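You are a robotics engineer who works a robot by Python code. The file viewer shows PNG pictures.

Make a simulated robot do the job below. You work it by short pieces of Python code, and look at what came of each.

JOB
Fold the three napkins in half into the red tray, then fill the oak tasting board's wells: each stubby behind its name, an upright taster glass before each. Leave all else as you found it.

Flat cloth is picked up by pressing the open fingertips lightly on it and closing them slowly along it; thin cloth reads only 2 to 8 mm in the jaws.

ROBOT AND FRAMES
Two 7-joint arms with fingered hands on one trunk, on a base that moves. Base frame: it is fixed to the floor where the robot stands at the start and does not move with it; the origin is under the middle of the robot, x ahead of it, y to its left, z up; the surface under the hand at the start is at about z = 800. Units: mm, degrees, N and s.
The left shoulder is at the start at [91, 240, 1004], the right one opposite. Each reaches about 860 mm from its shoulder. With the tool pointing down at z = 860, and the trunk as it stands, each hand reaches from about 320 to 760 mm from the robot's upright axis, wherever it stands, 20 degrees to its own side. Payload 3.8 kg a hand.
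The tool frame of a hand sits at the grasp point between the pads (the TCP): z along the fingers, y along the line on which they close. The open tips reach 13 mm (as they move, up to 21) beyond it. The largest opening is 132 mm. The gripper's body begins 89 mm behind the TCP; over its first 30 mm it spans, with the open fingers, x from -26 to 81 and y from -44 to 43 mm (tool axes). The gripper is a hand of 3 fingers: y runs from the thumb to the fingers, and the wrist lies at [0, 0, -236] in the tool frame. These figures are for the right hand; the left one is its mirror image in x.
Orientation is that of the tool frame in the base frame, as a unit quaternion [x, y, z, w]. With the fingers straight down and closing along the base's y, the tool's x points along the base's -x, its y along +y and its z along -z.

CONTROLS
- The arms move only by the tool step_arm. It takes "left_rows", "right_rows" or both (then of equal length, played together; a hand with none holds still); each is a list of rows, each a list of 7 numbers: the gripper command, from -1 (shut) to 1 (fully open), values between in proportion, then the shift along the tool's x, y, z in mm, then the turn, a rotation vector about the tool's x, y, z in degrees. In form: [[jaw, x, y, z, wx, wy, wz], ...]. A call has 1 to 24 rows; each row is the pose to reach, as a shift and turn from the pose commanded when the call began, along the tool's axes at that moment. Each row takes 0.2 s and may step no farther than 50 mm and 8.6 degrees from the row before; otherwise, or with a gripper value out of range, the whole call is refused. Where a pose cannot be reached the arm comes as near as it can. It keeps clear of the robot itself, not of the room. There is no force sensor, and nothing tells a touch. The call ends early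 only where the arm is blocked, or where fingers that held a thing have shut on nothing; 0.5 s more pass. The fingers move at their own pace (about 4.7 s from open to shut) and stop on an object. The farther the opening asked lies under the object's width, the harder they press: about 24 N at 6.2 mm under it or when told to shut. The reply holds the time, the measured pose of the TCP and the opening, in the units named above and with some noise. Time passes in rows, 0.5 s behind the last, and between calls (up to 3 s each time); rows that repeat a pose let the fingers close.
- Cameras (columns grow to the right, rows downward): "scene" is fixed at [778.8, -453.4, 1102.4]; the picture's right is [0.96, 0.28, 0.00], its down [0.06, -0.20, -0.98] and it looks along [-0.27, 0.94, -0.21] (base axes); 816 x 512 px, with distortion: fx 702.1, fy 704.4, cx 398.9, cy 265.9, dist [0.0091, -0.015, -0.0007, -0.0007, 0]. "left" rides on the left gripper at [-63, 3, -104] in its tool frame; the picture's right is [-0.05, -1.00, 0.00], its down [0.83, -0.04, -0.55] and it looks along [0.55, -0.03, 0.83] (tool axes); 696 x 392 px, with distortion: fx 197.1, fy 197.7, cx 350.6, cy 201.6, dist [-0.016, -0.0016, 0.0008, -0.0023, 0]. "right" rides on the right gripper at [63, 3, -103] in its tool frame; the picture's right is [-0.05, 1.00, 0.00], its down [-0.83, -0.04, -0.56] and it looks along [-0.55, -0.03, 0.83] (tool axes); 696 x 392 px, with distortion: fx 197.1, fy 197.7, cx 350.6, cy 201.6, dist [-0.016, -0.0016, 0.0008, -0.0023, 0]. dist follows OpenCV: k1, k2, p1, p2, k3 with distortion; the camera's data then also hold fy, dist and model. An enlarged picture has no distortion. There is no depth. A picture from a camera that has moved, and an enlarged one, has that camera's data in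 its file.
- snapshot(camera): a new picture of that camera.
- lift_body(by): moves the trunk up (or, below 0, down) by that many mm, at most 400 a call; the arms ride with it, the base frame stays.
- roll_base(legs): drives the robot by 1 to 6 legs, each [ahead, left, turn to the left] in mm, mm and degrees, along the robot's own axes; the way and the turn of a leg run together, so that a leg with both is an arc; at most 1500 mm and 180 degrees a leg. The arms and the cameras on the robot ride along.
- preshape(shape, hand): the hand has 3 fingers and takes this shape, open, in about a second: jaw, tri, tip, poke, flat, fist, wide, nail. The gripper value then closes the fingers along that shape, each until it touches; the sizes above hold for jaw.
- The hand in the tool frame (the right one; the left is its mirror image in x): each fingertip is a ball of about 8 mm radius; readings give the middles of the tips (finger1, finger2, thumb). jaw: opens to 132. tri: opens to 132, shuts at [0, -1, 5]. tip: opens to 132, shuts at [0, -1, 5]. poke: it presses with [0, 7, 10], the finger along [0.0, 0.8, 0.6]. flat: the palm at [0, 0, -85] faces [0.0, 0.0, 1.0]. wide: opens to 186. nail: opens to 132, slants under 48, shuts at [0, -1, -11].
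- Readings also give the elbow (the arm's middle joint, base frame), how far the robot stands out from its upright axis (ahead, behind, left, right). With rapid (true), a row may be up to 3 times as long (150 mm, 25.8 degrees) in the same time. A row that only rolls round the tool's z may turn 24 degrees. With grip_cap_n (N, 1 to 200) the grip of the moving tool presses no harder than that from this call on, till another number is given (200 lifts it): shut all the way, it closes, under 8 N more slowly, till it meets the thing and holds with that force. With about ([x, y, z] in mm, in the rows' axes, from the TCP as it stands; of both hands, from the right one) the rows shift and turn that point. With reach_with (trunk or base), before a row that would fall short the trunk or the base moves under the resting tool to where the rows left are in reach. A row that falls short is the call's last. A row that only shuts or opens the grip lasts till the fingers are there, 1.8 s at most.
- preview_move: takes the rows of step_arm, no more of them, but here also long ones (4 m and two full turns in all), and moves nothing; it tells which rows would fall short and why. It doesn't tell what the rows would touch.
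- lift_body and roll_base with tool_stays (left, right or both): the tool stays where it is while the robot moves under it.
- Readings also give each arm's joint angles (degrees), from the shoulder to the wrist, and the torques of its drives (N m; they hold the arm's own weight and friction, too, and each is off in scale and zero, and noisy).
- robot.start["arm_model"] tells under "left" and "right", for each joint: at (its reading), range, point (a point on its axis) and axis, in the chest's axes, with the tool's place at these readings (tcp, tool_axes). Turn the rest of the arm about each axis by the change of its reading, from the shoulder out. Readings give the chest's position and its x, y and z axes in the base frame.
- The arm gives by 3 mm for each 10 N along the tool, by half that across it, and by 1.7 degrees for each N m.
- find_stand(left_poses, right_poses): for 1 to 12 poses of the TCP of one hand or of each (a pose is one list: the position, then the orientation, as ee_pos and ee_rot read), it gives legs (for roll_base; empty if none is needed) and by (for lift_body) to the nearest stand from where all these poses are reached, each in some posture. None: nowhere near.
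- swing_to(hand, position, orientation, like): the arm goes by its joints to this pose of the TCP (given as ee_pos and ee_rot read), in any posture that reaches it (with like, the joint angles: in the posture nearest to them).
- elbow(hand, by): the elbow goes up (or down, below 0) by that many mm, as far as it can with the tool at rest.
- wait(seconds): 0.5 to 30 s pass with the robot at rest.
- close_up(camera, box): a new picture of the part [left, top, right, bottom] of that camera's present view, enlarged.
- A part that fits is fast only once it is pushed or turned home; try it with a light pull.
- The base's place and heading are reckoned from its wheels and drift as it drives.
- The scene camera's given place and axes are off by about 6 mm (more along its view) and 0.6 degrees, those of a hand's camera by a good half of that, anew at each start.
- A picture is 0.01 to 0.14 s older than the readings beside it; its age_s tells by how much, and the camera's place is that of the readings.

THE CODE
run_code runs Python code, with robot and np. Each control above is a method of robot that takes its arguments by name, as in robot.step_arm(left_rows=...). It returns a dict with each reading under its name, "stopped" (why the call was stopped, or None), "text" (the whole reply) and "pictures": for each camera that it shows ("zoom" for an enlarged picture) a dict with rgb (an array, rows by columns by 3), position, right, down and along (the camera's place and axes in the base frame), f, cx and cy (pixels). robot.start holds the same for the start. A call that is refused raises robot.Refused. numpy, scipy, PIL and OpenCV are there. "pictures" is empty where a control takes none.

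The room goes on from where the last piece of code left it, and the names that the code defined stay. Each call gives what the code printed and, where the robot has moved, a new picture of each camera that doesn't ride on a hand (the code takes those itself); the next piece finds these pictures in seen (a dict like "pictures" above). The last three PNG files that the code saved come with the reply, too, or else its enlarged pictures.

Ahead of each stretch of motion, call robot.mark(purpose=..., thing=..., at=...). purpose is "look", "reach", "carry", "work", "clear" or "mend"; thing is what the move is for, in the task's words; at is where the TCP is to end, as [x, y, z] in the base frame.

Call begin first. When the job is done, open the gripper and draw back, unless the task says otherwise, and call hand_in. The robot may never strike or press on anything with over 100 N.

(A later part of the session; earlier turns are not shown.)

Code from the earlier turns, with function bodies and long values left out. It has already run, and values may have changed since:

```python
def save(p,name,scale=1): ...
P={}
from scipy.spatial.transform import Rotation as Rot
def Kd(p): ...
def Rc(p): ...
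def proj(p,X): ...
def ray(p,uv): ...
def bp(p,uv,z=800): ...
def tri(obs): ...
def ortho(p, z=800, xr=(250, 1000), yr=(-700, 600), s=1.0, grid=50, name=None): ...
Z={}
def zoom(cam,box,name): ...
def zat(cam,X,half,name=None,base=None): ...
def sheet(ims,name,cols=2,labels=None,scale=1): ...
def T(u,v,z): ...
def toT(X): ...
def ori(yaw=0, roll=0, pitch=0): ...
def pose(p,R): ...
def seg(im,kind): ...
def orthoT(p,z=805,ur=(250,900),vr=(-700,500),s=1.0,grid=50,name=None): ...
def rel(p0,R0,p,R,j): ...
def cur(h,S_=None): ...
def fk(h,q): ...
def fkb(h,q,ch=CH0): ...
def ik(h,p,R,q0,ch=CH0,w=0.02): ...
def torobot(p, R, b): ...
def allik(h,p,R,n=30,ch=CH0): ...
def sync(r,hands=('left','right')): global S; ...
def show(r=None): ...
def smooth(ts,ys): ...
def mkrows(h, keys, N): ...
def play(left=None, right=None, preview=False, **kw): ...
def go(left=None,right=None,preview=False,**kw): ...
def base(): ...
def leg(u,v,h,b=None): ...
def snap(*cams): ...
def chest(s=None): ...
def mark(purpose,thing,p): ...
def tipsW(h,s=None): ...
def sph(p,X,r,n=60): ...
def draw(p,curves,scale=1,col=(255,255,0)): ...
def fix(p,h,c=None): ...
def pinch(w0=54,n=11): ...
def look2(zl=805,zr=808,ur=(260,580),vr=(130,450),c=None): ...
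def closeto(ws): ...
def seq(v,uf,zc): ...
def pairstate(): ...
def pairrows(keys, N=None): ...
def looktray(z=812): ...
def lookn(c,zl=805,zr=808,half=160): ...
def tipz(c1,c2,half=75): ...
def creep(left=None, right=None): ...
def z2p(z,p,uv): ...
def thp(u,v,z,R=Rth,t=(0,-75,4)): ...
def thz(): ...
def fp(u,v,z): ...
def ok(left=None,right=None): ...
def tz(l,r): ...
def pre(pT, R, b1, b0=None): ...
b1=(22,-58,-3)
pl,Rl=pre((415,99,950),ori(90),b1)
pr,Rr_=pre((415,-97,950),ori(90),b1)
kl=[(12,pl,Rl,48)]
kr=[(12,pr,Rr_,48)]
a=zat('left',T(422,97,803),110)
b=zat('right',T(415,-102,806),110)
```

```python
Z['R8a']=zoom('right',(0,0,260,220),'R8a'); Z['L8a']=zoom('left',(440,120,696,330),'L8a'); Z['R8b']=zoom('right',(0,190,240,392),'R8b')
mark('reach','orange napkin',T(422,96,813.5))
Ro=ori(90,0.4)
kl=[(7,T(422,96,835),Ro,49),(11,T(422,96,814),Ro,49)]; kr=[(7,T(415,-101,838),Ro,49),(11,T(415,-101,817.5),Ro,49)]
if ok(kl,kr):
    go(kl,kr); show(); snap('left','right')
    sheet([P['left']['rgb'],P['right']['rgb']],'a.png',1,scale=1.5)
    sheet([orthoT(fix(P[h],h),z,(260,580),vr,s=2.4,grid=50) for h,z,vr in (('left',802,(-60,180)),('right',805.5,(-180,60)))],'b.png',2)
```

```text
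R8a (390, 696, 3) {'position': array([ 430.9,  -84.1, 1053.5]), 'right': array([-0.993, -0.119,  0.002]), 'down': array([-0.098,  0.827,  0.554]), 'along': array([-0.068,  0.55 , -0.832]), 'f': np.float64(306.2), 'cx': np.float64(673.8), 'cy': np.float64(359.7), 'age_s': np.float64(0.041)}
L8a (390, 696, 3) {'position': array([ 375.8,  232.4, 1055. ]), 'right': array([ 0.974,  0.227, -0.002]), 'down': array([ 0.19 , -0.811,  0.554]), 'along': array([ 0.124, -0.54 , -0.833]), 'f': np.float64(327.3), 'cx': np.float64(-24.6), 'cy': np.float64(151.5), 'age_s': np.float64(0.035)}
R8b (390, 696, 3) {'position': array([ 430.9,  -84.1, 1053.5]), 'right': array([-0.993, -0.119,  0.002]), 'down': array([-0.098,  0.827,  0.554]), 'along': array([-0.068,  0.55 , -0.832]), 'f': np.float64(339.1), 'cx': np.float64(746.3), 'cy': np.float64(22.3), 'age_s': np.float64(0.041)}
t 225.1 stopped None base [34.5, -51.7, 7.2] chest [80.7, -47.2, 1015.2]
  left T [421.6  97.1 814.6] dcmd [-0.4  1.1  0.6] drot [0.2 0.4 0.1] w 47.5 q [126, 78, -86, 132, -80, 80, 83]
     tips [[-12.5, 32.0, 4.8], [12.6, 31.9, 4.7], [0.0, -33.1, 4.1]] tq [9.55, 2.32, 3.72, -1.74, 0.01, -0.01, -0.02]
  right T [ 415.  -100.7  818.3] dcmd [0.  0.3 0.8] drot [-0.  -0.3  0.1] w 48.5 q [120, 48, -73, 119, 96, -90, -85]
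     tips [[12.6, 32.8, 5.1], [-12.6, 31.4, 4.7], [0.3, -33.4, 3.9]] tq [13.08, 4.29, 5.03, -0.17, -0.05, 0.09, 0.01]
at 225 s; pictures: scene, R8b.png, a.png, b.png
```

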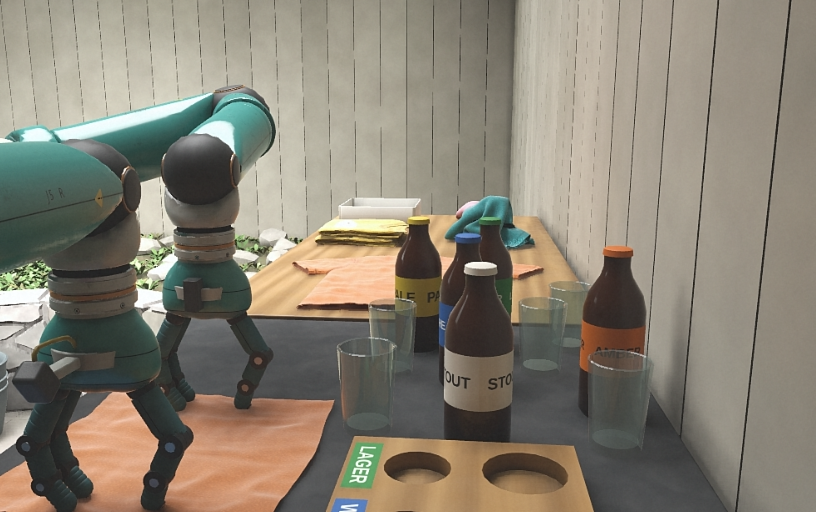

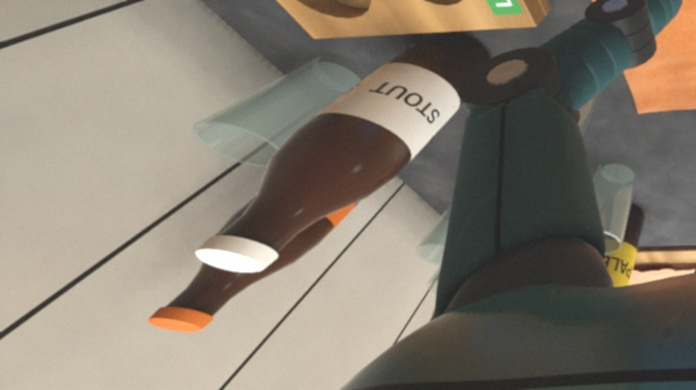

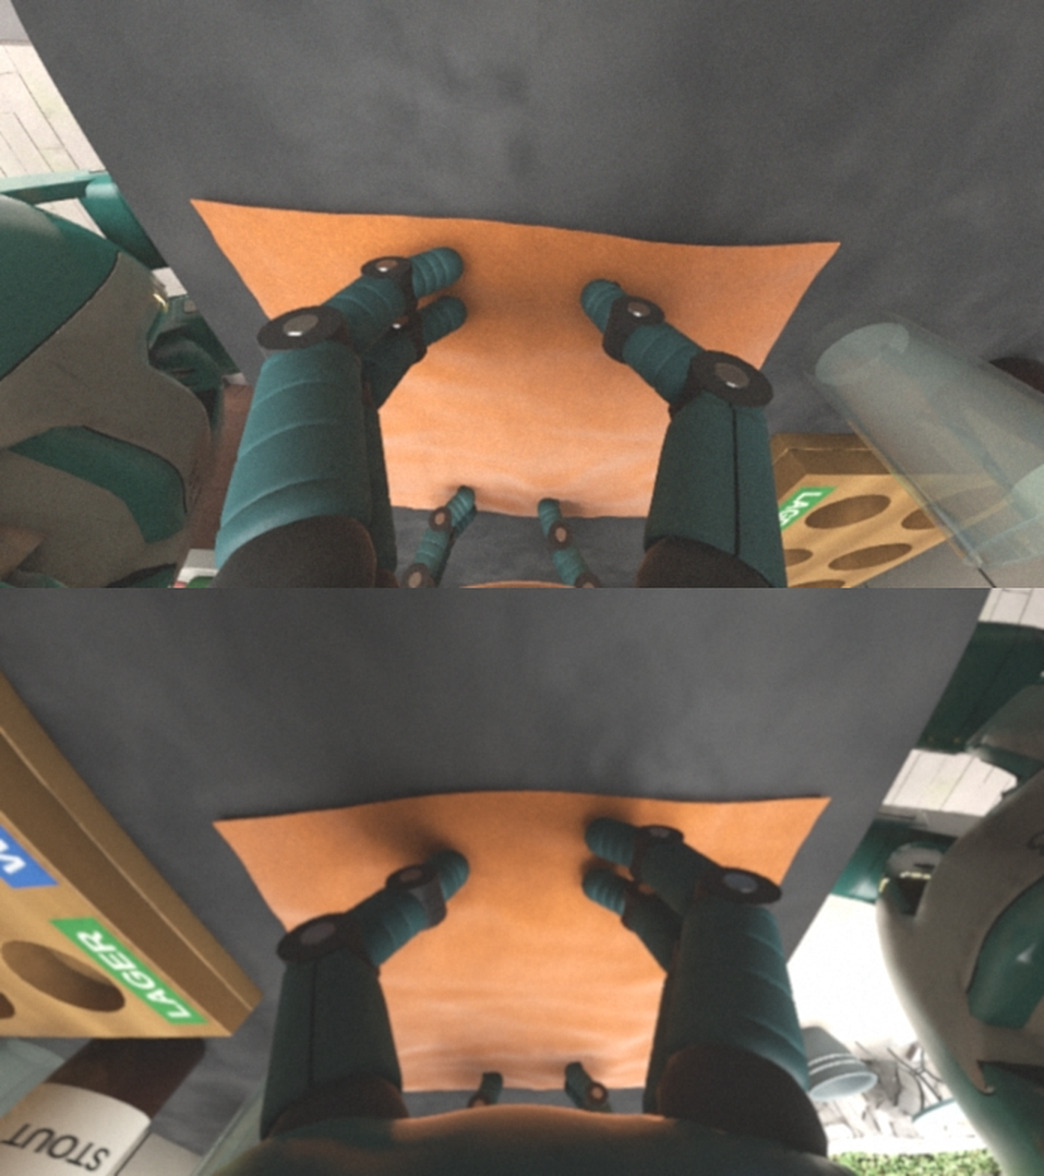

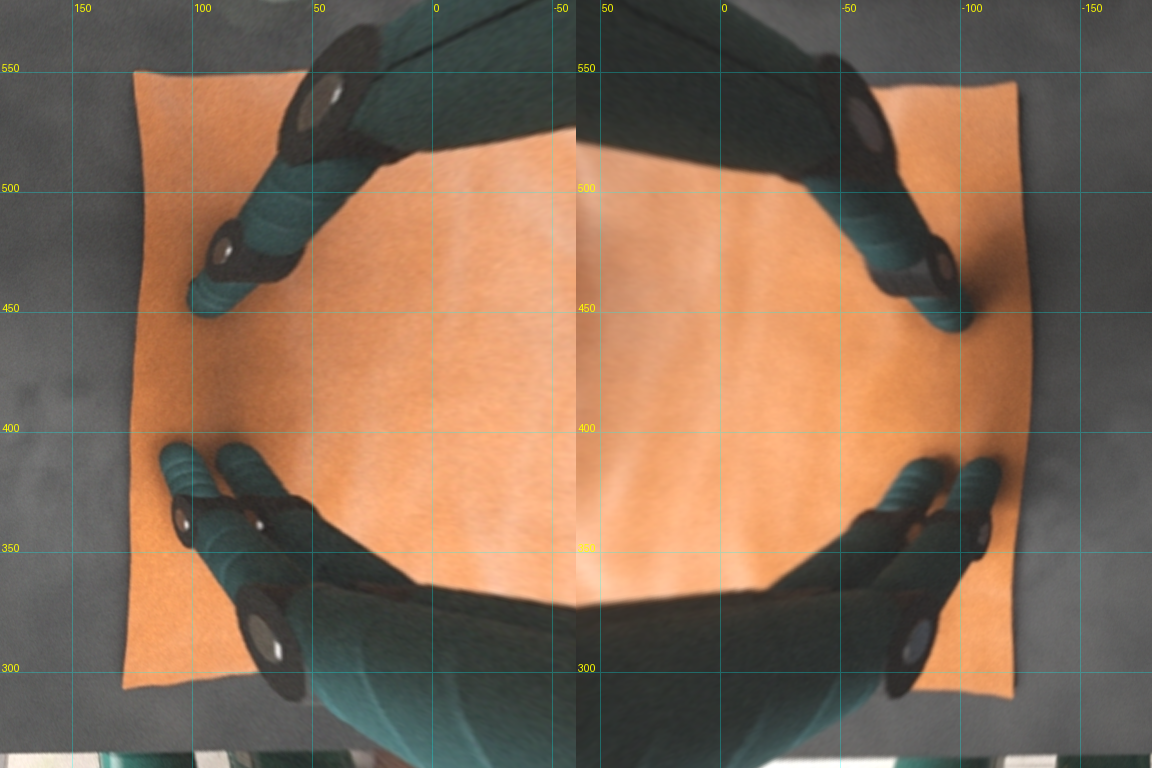

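```python
mark('work','orange napkin',T(422,96,811))
ws=[49,45.5,42,38.5,35,32,29]
L=[(T(422,96,813.0),Ro,w) for w in ws]; Rr=[(T(416,-101,816.7),Ro,w) for w in ws]
creep(L,Rr); show(); snap('left','right','scene')
a=zat('left',T(422,97,806),110); b=zat('right',T(415,-102,809),110); c=zat('scene',T(420,40,815),150)
sheet([a['rgb'],b['rgb'],c['rgb']],'b.png',2)
```

```text
stop: stopped in row 5 (left hand): the held thing left the tool; the commanded pose is now the measured one 36.2 37.2
stop: stopped in row 2 (right hand): the held thing left the tool; the commanded pose is now the measured one 29.5 30.0
t 230.2 stopped stopped in row 2 (right hand): the held thing left the tool; the commanded pose is now the measured one base [34.5, -51.7, 7.2] chest [80.8, -47.1, 1015.2]
  left T [423.1  95.4 814.9] dcmd [0. 0. 0.] drot [0. 0. 0.] w 29.5 q [125, 78, -86, 132, -80, 80, 83]
     tips [[-11.0, 22.8, 4.9], [12.0, 22.3, 5.2], [0.1, -25.2, 3.7]] tq [9.41, 1.73, 3.47, -1.05, 0.36, 0.06, -0.07]
  right T [ 416.3 -100.8  818.5] dcmd [0. 0. 0.] drot [0. 0. 0.] w 30.0 q [120, 48, -73, 119, 96, -90, -85]
     tips [[12.2, 23.0, 4.8], [-11.8, 24.2, 4.0], [0.5, -23.6, 4.0]] tq [13.8, 3.68, 4.98, 0.38, 0.28, -0.06, -0.01]
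at 230 s; pictures: scene, b.png
```

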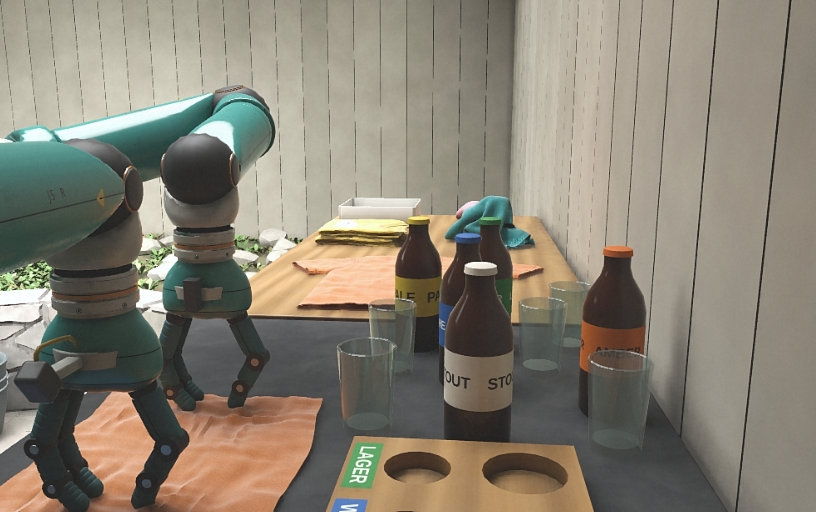

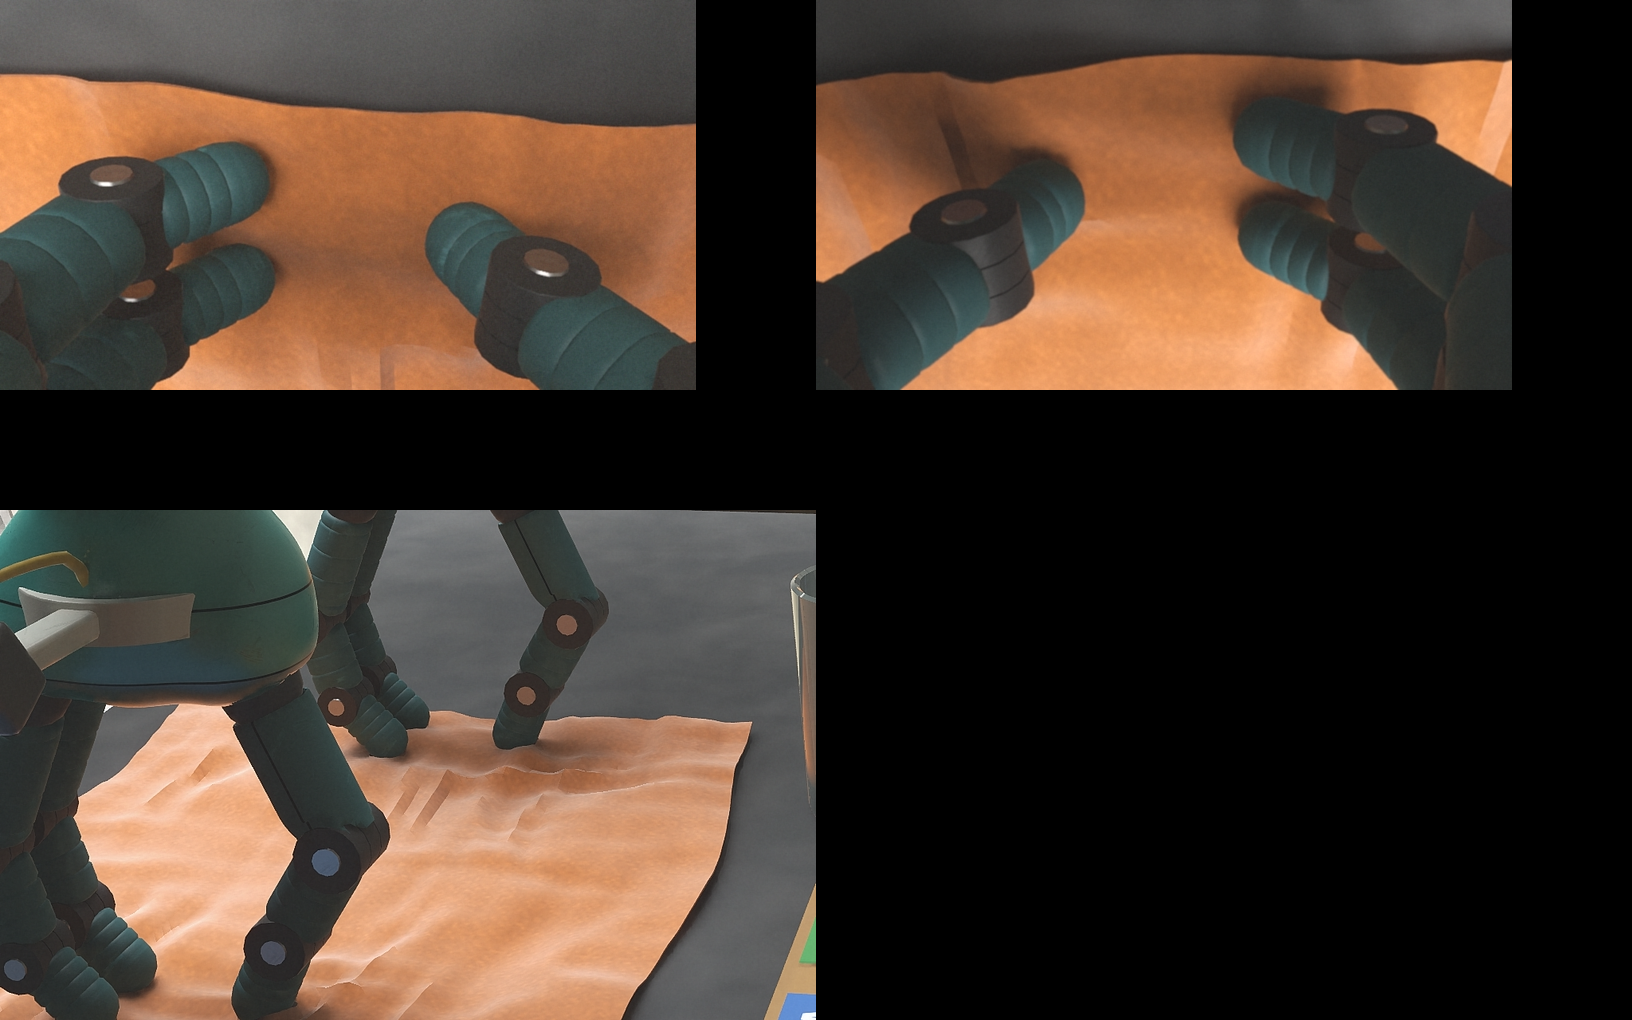

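```python
st=[(813.2,26),(813.0,22.5),(812.6,19),(812.0,15.5)]
L=[(T(422.5,96,z),Ro,w) for z,w in st]; Rr=[(T(416,-101,z+3.6),Ro,w) for z,w in st]
creep(L,Rr); show(); snap('left','right','scene')
a=zat('left',T(422,97,806),110); b=zat('right',T(415,-102,809),110); c=zat('scene',T(420,40,815),150)
sheet([a['rgb'],b['rgb'],c['rgb']],'b.png',2)
```

```text
t 232.2 stopped None base [34.5, -51.7, 7.2] chest [80.5, -47.1, 1015.0]
  left T [422.   95.8 813.3] dcmd [-0.5 -0.2  1.3] drot [-0.3  0.1  0.1] w 13.0 q [125, 78, -86, 132, -80, 80, 83]
     tips [[-12.1, 12.5, 4.5], [12.3, 12.0, 3.6], [0.3, -11.3, 1.4]] tq [9.01, 2.08, 2.84, -1.3, 0.01, -0.01, 0.11]
  right T [ 415.9 -100.8  816.7] dcmd [-0.1  0.2  1.1] drot [ 0.1 -0.3  0.1] w 15.0 q [120, 48, -73, 119, 96, -90, -85]
     tips [[12.2, 13.0, 4.7], [-11.5, 12.7, 4.1], [0.4, -11.9, 2.3]] tq [12.72, 4.33, 3.94, 0.37, -0.1, -0.23, 0.09]
at 232 s; pictures: scene, b.png
```

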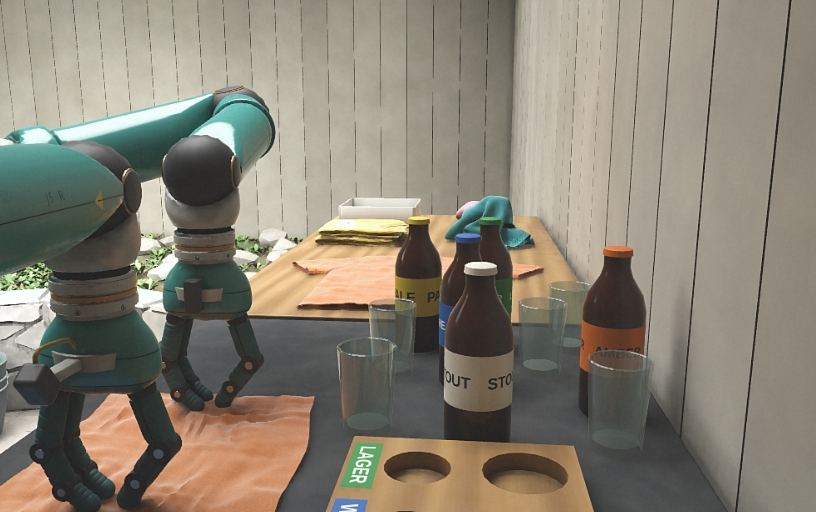

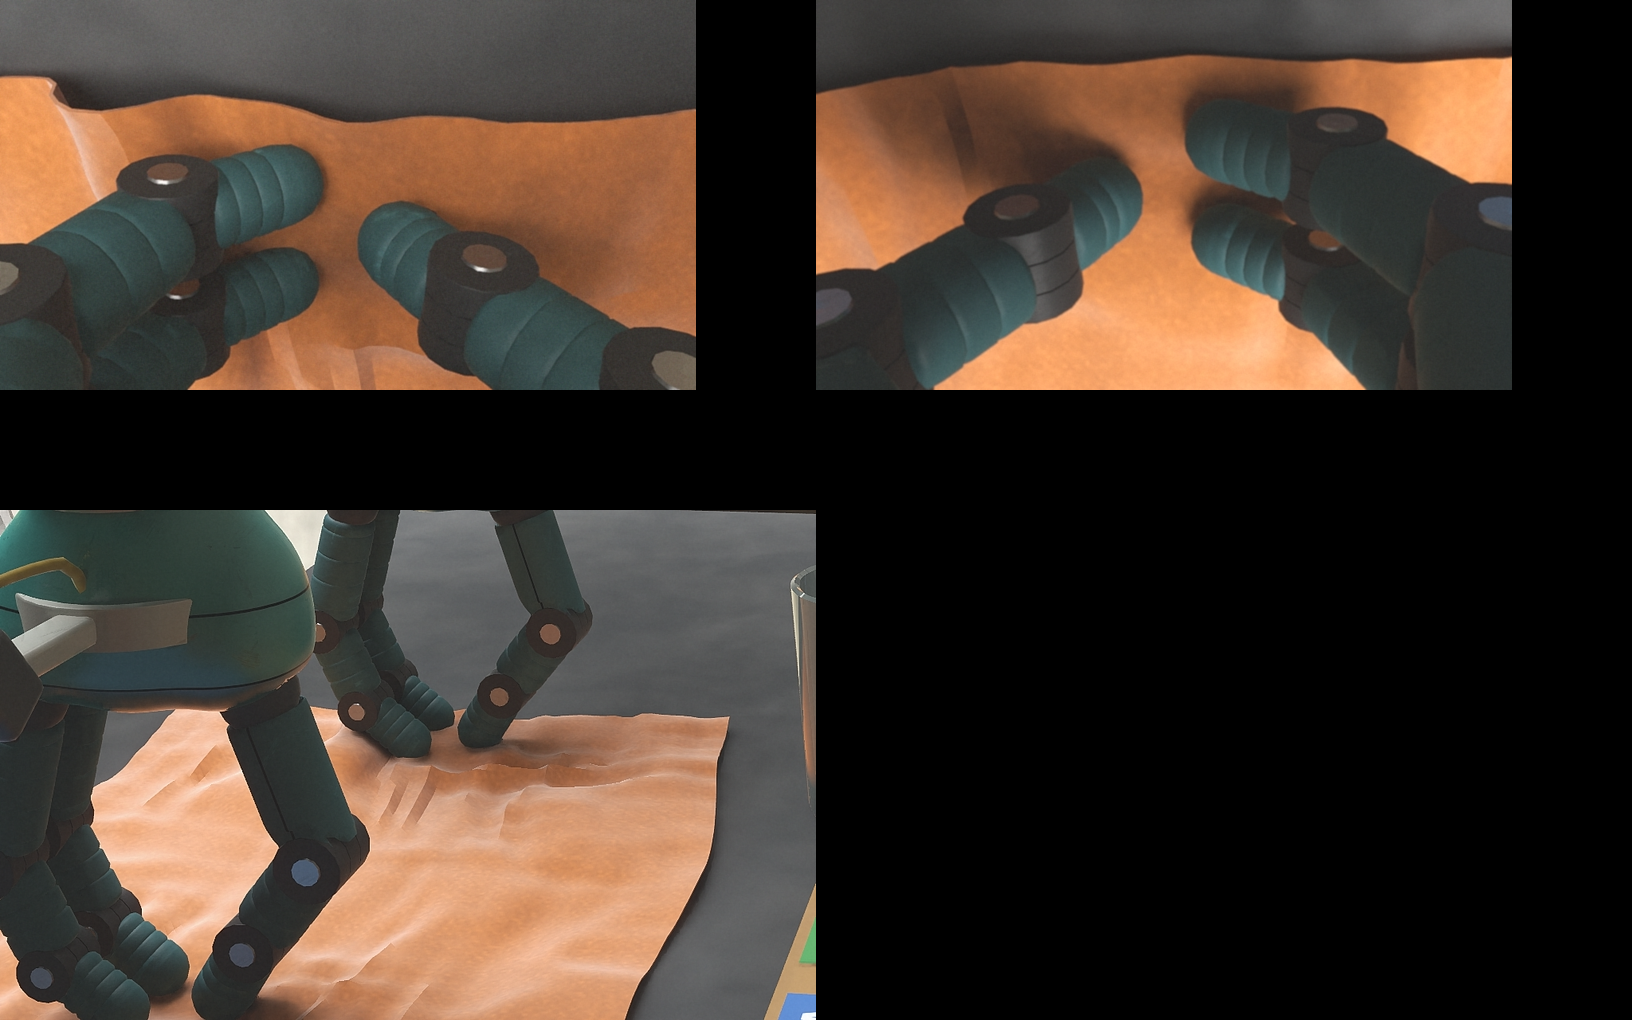

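```python
sheet([orthoT(fix(P[h],h),z,(240,580),vr,s=2.4,grid=50) for h,z,vr in (('left',802,(-60,180)),('right',805.5,(-180,60)))],'b.png',2)
sheet([P['left']['rgb'],P['right']['rgb']],'a.png',1,scale=1.5)
```

```text
at 232 s; pictures: b.png, a.png
```

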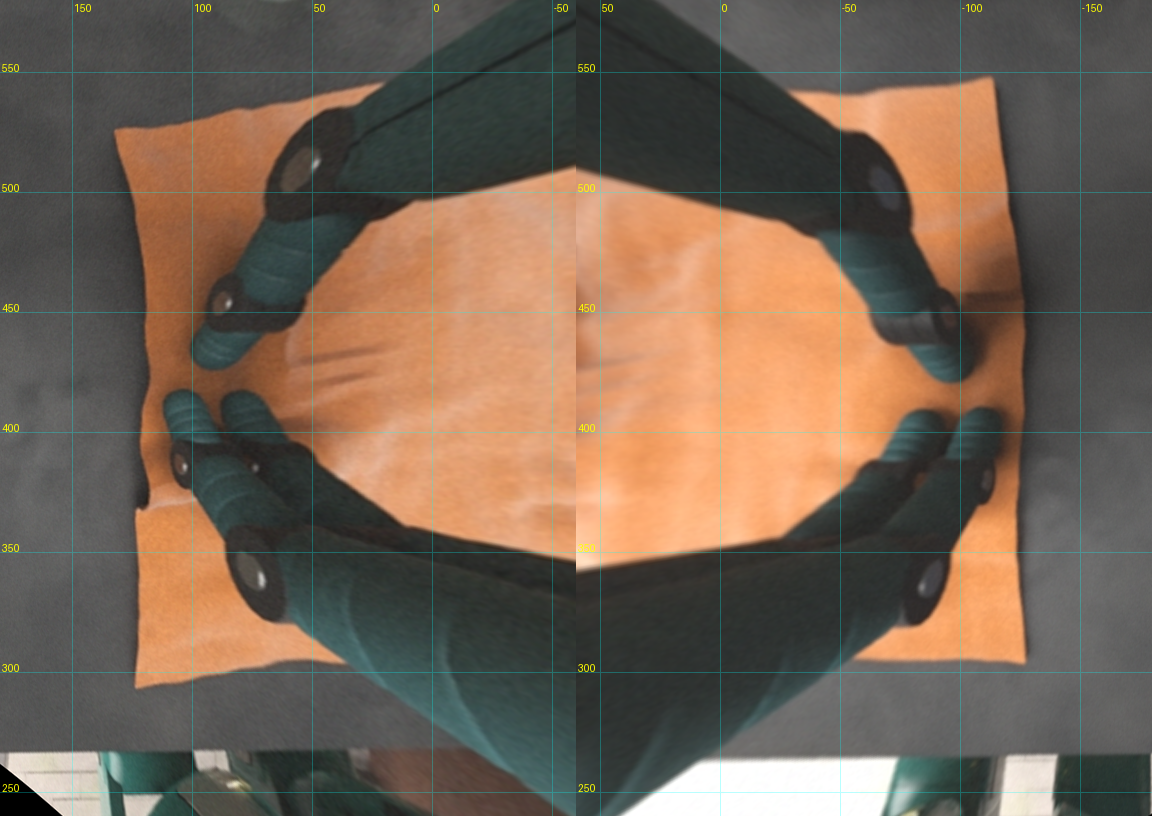

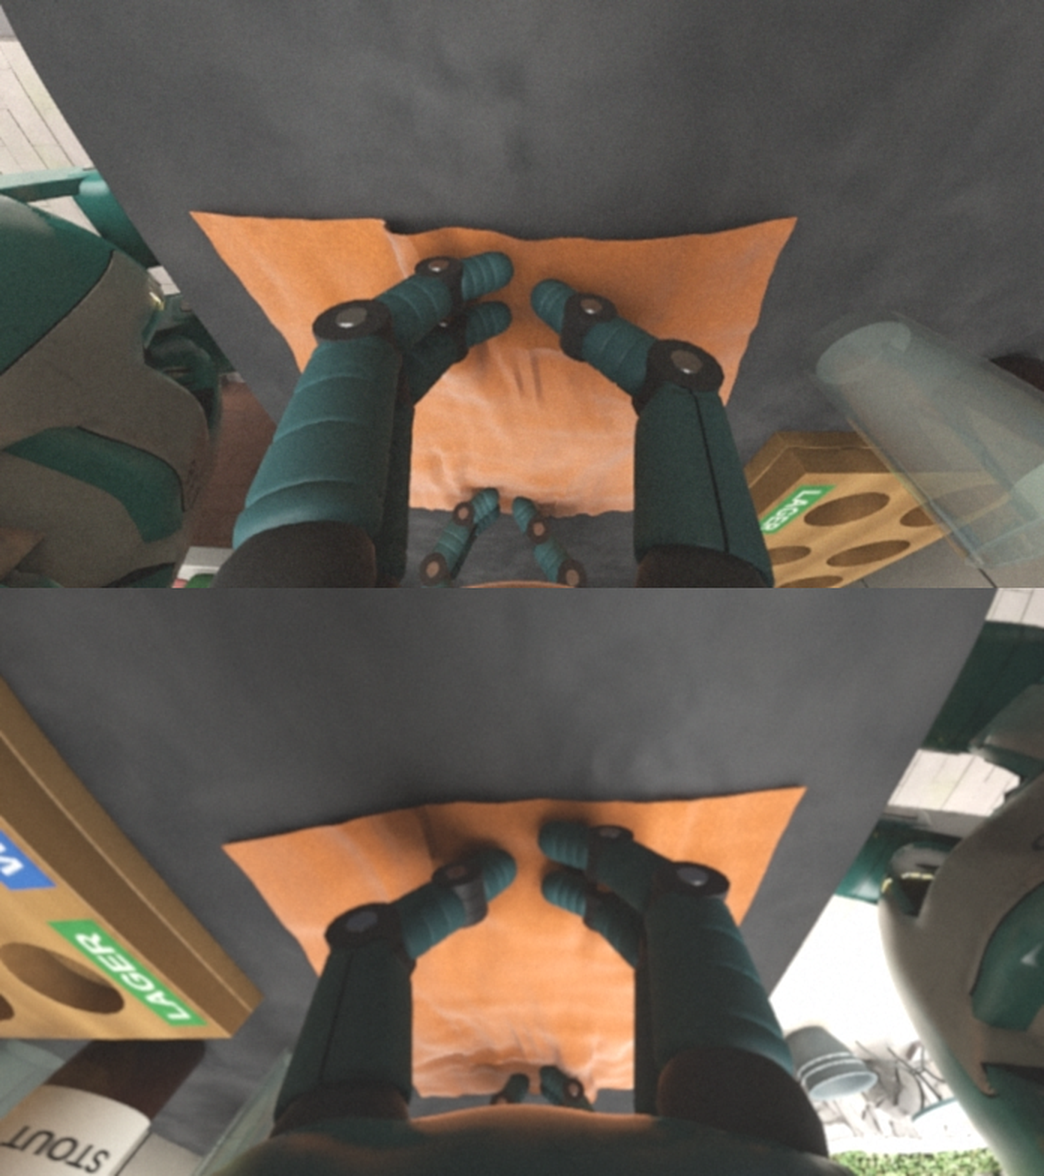

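```python
mark('mend','orange napkin',T(422,96,820))
st=[(813.8,20),(814,28),(814,36),(814,44),(814,52),(816,56),(820,57)]
L=[(T(422.5,96,z),Ro,w) for z,w in st]; Rr=[(T(416,-101,z+3.6),Ro,w) for z,w in st]
creep(L,Rr); show(); snap('left','right','scene')
def lookends(): sheet([orthoT(fix(P[h],h),z,(240,580),vr,s=2.4,grid=50) for h,z,vr in (('left',802,(-60,180)),('right',805.5,(-180,60)))],'b.png',2)
lookends(); c=zat('scene',T(420,40,815),150); save(c,'a.png',1.3)
```

```text
t 234.4 stopped None base [34.5, -51.7, 7.2] chest [81.1, -47.0, 1015.0]
  left T [421.9  96.5 818.2] dcmd [-0.6  0.5 -1.8] drot [-0.3  0.2  0.1] w 46.2 q [126, 78, -86, 132, -79, 80, 83]
     tips [[-11.7, 32.0, 4.7], [12.0, 31.2, 5.0], [-0.1, -29.7, 2.9]] tq [10.73, 3.12, 4.09, -1.53, -0.02, 0.03, 0.03]
  right T [ 416.3 -100.9  821.9] dcmd [ 0.3  0.1 -1.7] drot [-0.1 -0.2  0.1] w 51.5 q [120, 48, -73, 119, 97, -90, -85]
     tips [[12.6, 32.3, 4.8], [-11.7, 32.7, 4.9], [-0.1, -34.3, 3.8]] tq [14.51, 4.11, 5.59, -0.1, -0.03, -0.02, 0.05]
at 234 s; pictures: scene, b.png, a.png
```

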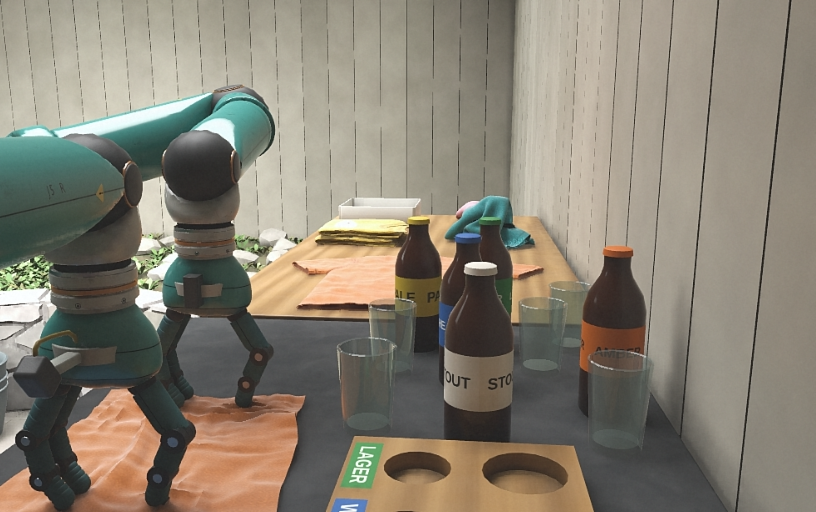

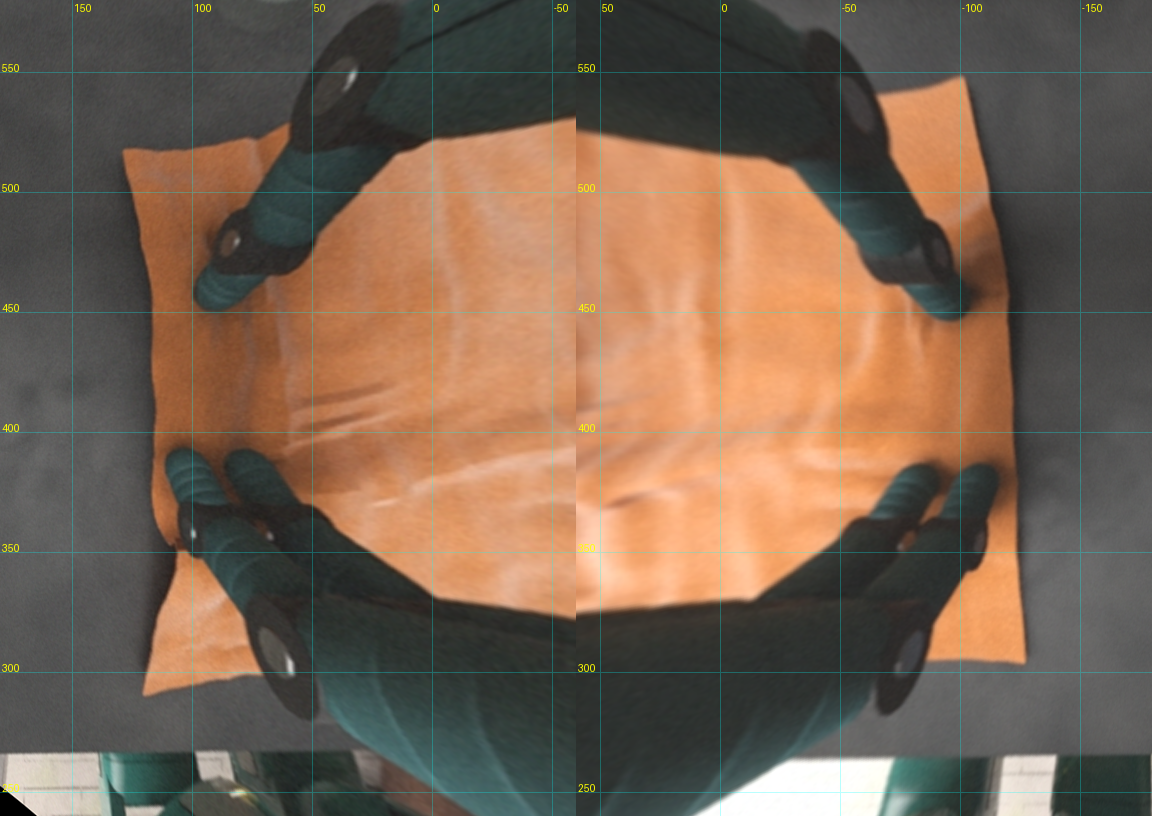

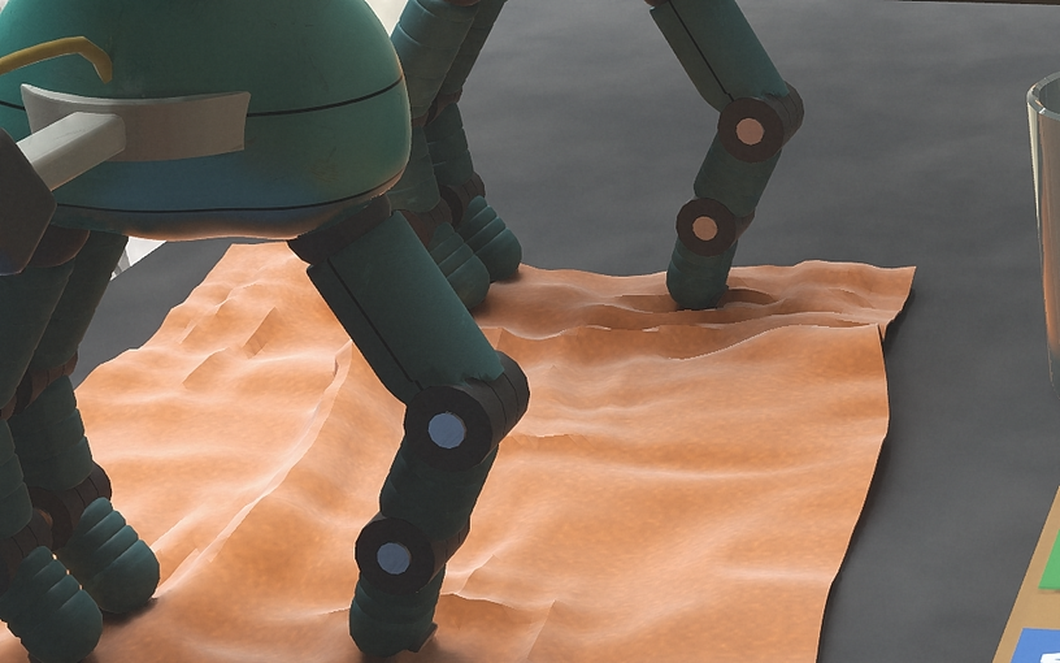

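```python
snap('left','right'); show()
a=zat('left',T(385,97,806),130); b=zat('right',T(425,-100,809),130); c=zat('right',T(400,90,806),60); d=zat('left',T(420,-60,806),70)
sheet([a['rgb'],b['rgb'],c['rgb'],d['rgb']],'b.png',2,scale=1.2)
```

```text
t 234.4 stopped None base [34.5, -51.7, 7.2] chest [81.1, -47.0, 1015.0]
  left T [421.9  96.5 818.2] dcmd [-0.6  0.5 -1.8] drot [-0.3  0.2  0.1] w 46.2 q [126, 78, -86, 132, -79, 80, 83]
     tips [[-11.7, 32.0, 4.7], [12.0, 31.2, 5.0], [-0.1, -29.7, 2.9]] tq [10.73, 3.12, 4.09, -1.53, -0.02, 0.03, 0.03]
  right T [ 416.3 -100.9  821.9] dcmd [ 0.3  0.1 -1.7] drot [-0.1 -0.2  0.1] w 51.5 q [120, 48, -73, 119, 97, -90, -85]
     tips [[12.6, 32.3, 4.8], [-11.7, 32.7, 4.9], [-0.1, -34.3, 3.8]] tq [14.51, 4.11, 5.59, -0.1, -0.03, -0.02, 0.05]
at 234 s; pictures: b.png
```

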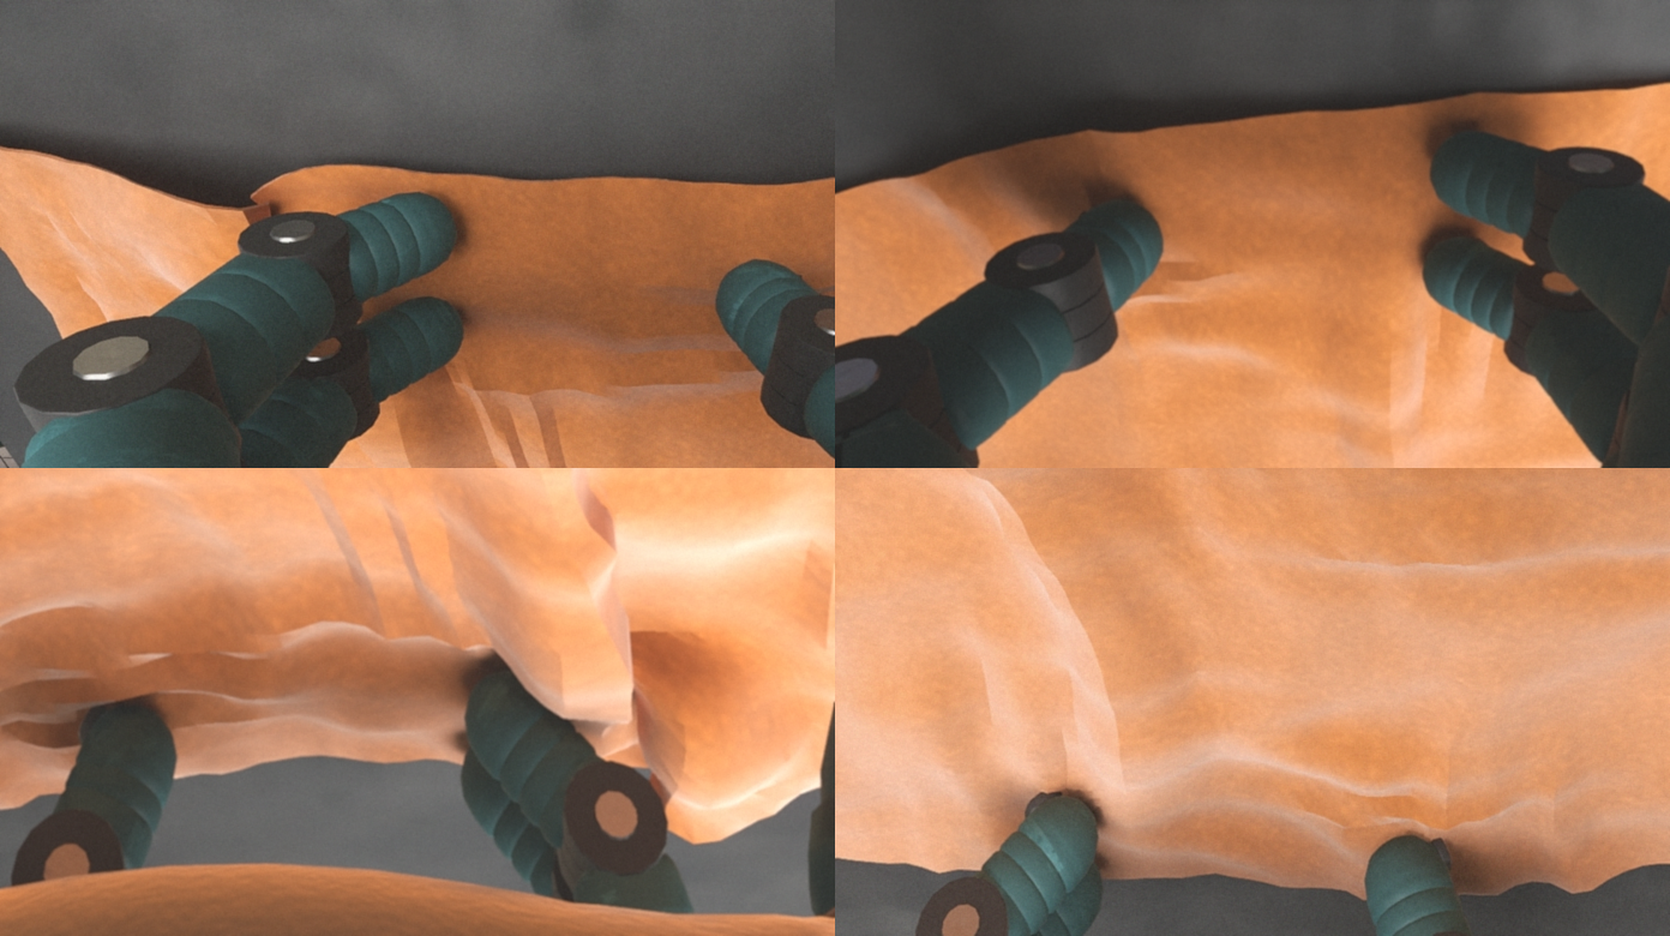

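```python
RoL=ori(92,0.0); RoR=ori(95,1.3)
uL,vL,uR,vR=398,90,429,-91
mark('reach','orange napkin',T(uL,vL,812))
kl=[(2,T(418,95,828),RoL,50),(5,T(uL,vL,826),RoL,50),(9,T(uL,vL,812.2),RoL,50)]; kr=[(2,T(418,-99,829),RoR,50),(5,T(uR,vR,827),RoR,50),(9,T(uR,vR,815.8),RoR,50)]
go(kl,kr); show()
def crow(ws,zs):
    L=[(T(uL,vL,z)+RoL.apply([0,(50-w)/2*0.9,0]),RoL,w) for w,z in zip(ws,zs)]
    Rr=[(T(uR,vR,z+3.6)+RoR.apply([0,(50-w)/2*0.9,0])*[1,1,0],RoR,w) for w,z in zip(ws,zs)]
    return L,Rr
mark('work','orange napkin',T(uL-20,vL,811))
creep(*crow([46.5,43,39.5,36,32.5],[812.2]*5)); show(); snap('left','right','scene')
def lookpinch():
    pl=cur('left')[0]+[0,0,-8]; pr=cur('right')[0]+[0,0,-8]
    a=zat('left',pl,110); b=zat('right',pr,110); c=zat('right',pl,50); d=zat('left',pr,50)
    sheet([a['rgb'],b['rgb'],c['rgb'],d['rgb']],'a.png',2,scale=1.1); lookends()
lookpinch()
```

```text
t 236.8 stopped None base [34.5, -51.7, 7.2] chest [80.2, -47.4, 1015.2]
  left T [397.1  90.  814.7] dcmd [-0.9  0.   2.5] drot [-0.   0.3 -0.2] w 50.5 q [125, 78, -85, 137, -80, 80, 90]
     tips [[-11.7, 33.5, 5.3], [11.7, 34.1, 5.4], [0.6, -33.9, 4.5]] tq [7.71, 1.01, 2.06, -1.15, -0.58, -0.26, 0.1]
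  right T [429.6 -91.7 818.3] dcmd [ 0.6 -0.7  2.5] drot [ 0.1 -0.4 -0.2] w 50.2 q [120, 46, -73, 115, 96, -91, -92]
     tips [[12.6, 32.3, 4.8], [-11.7, 32.7, 4.9], [0.2, -33.9, 3.4]] tq [11.2, 3.25, 3.55, 0.64, 0.01, 0.55, 0.0]
t 238.3 stopped None base [34.5, -51.7, 7.2] chest [80.7, -47.2, 1015.2]
  left T [391.1  89.2 813.8] dcmd [ 0.9 -0.5  1.6] drot [-0.1 -0.1 -0.2] w 32.5 q [125, 78, -85, 139, -81, 80, 92]
     tips [[-11.9, 21.6, 3.6], [12.3, 21.8, 4.1], [-0.2, -25.8, 4.5]] tq [8.56, 2.37, 2.22, 0.59, 0.99, 0.06, -0.02]
  right T [420.7 -91.6 817.9] dcmd [-0.4  0.   2.1] drot [0.2 0.  0. ] w 32.2 q [120, 47, -73, 116, 97, -91, -91]
     tips [[12.3, 24.9, 4.8], [-11.7, 24.0, 5.4], [-0.9, -22.0, 3.3]] tq [12.57, 4.19, 3.71, -0.07, -0.19, -0.09, 0.02]
at 239 s; pictures: scene, a.png, b.png
```

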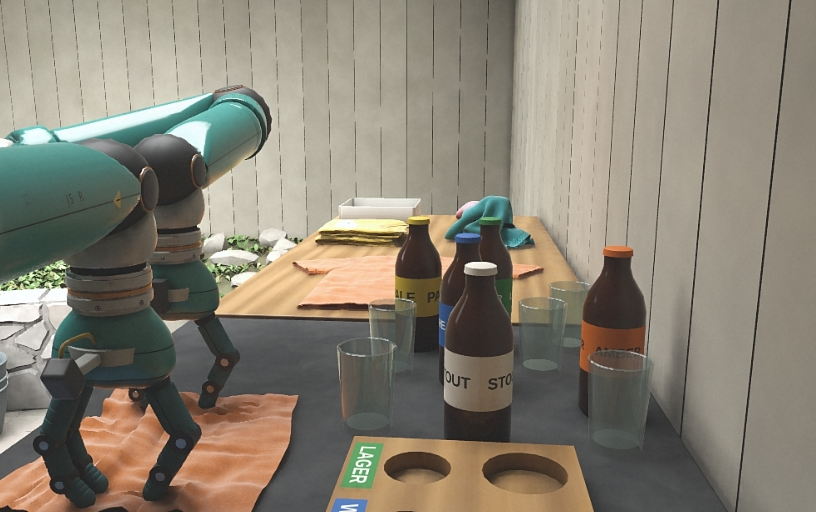

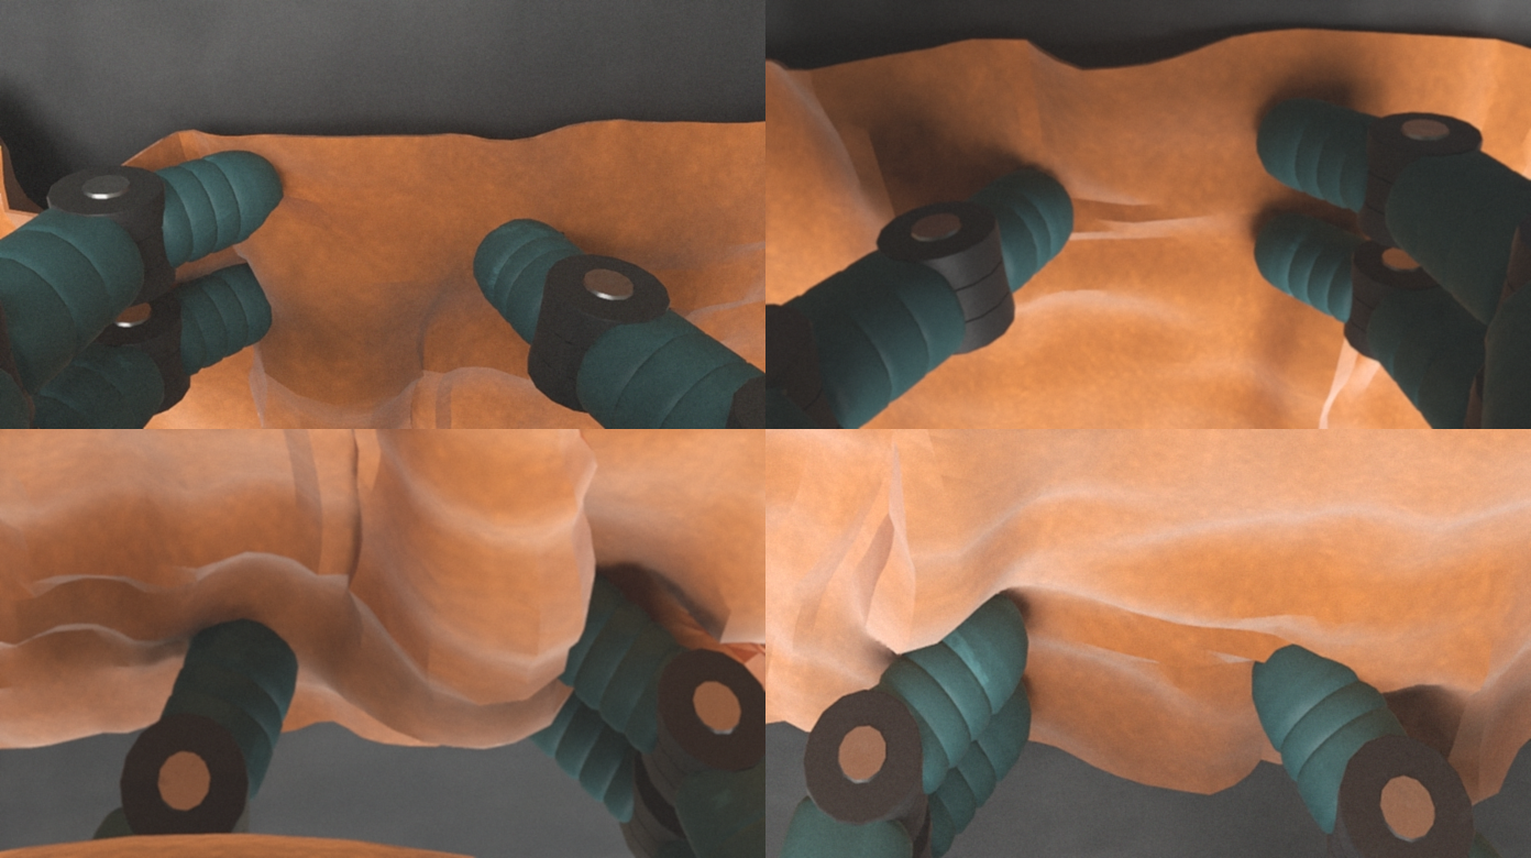

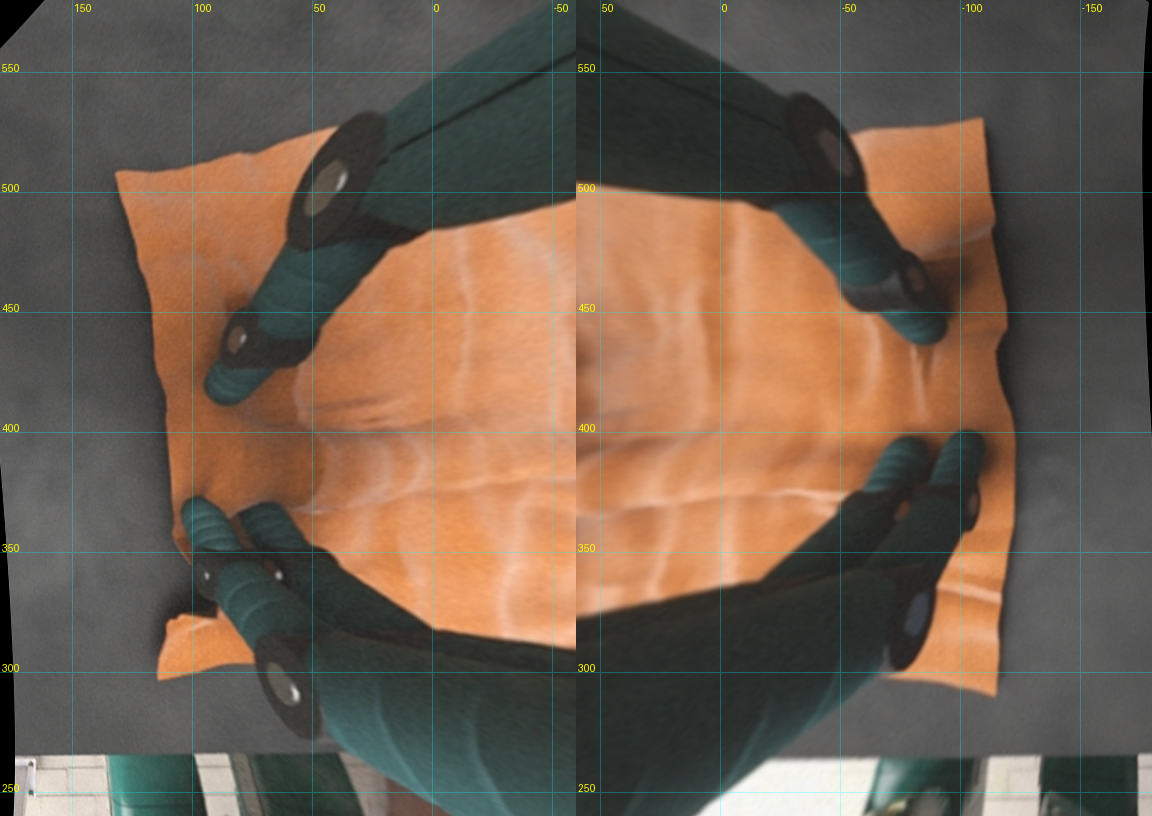

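```python
RoR=ori(95,0.7)
wsL=[29,25.5,22,18.5,15,11.5,8,4,0,0]; zsL=[812.2,812.2,812,811.8,811.6,811.4,811.2,811.2,811.2,811.2]
L=[(T(390.5,89.7,z)+RoL.apply([0,(32.5-w)/2*0.4,0]),RoL,w) for w,z in zip(wsL,zsL)]
R13=ori(95,1.3)
Rr=[(T(419,-91.8,816.2),R13,37),(T(416.5,-92,816.2),R13,42),(T(414.5,-92.2,816.2),R13,46),(T(414.5,-92.2,816),R13,46),(T(414.5,-92.2,815.6),RoR,46),(T(414.5,-92.2,815.4),RoR,46)]
Rr+=[(T(414.5,-92.2,815.4),RoR,w) for w in (42.5,39,35.5,32)]
creep(L,Rr); show(); snap('left','right','scene'); lookpinch()
```

```text
stop: stopped in row 8 (right hand): the held thing left the tool; the commanded pose is now the measured one 6.2 45.0
t 247.7 stopped None base [34.5, -51.7, 7.2] chest [80.1, -47.2, 1014.9]
  left T [383.8  89.5 812.6] dcmd [-0.2  0.1  1.4] drot [-0.   0.2 -0.2] w 3.5 q [125, 78, -85, 140, -81, 80, 93]
     tips [[-12.4, 4.8, 3.7], [11.3, 5.8, 2.7], [0.2, -6.0, 0.9]] tq [8.72, 2.24, 2.91, -0.87, 0.0, -0.09, 0.0]
  right T [413.  -92.5 818.5] dcmd [-1.5 -0.3  3.1] drot [ 0.3 -0.3 -0.1] w 37.5 q [120, 47, -72, 118, 96, -91, -89]
     tips [[11.6, 27.6, 4.8], [-12.3, 27.2, 4.7], [-0.1, -28.1, 4.3]] tq [11.15, 3.46, 2.9, -0.69, -0.73, 0.26, -0.02]
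at 248 s; pictures: scene, a.png, b.png
```

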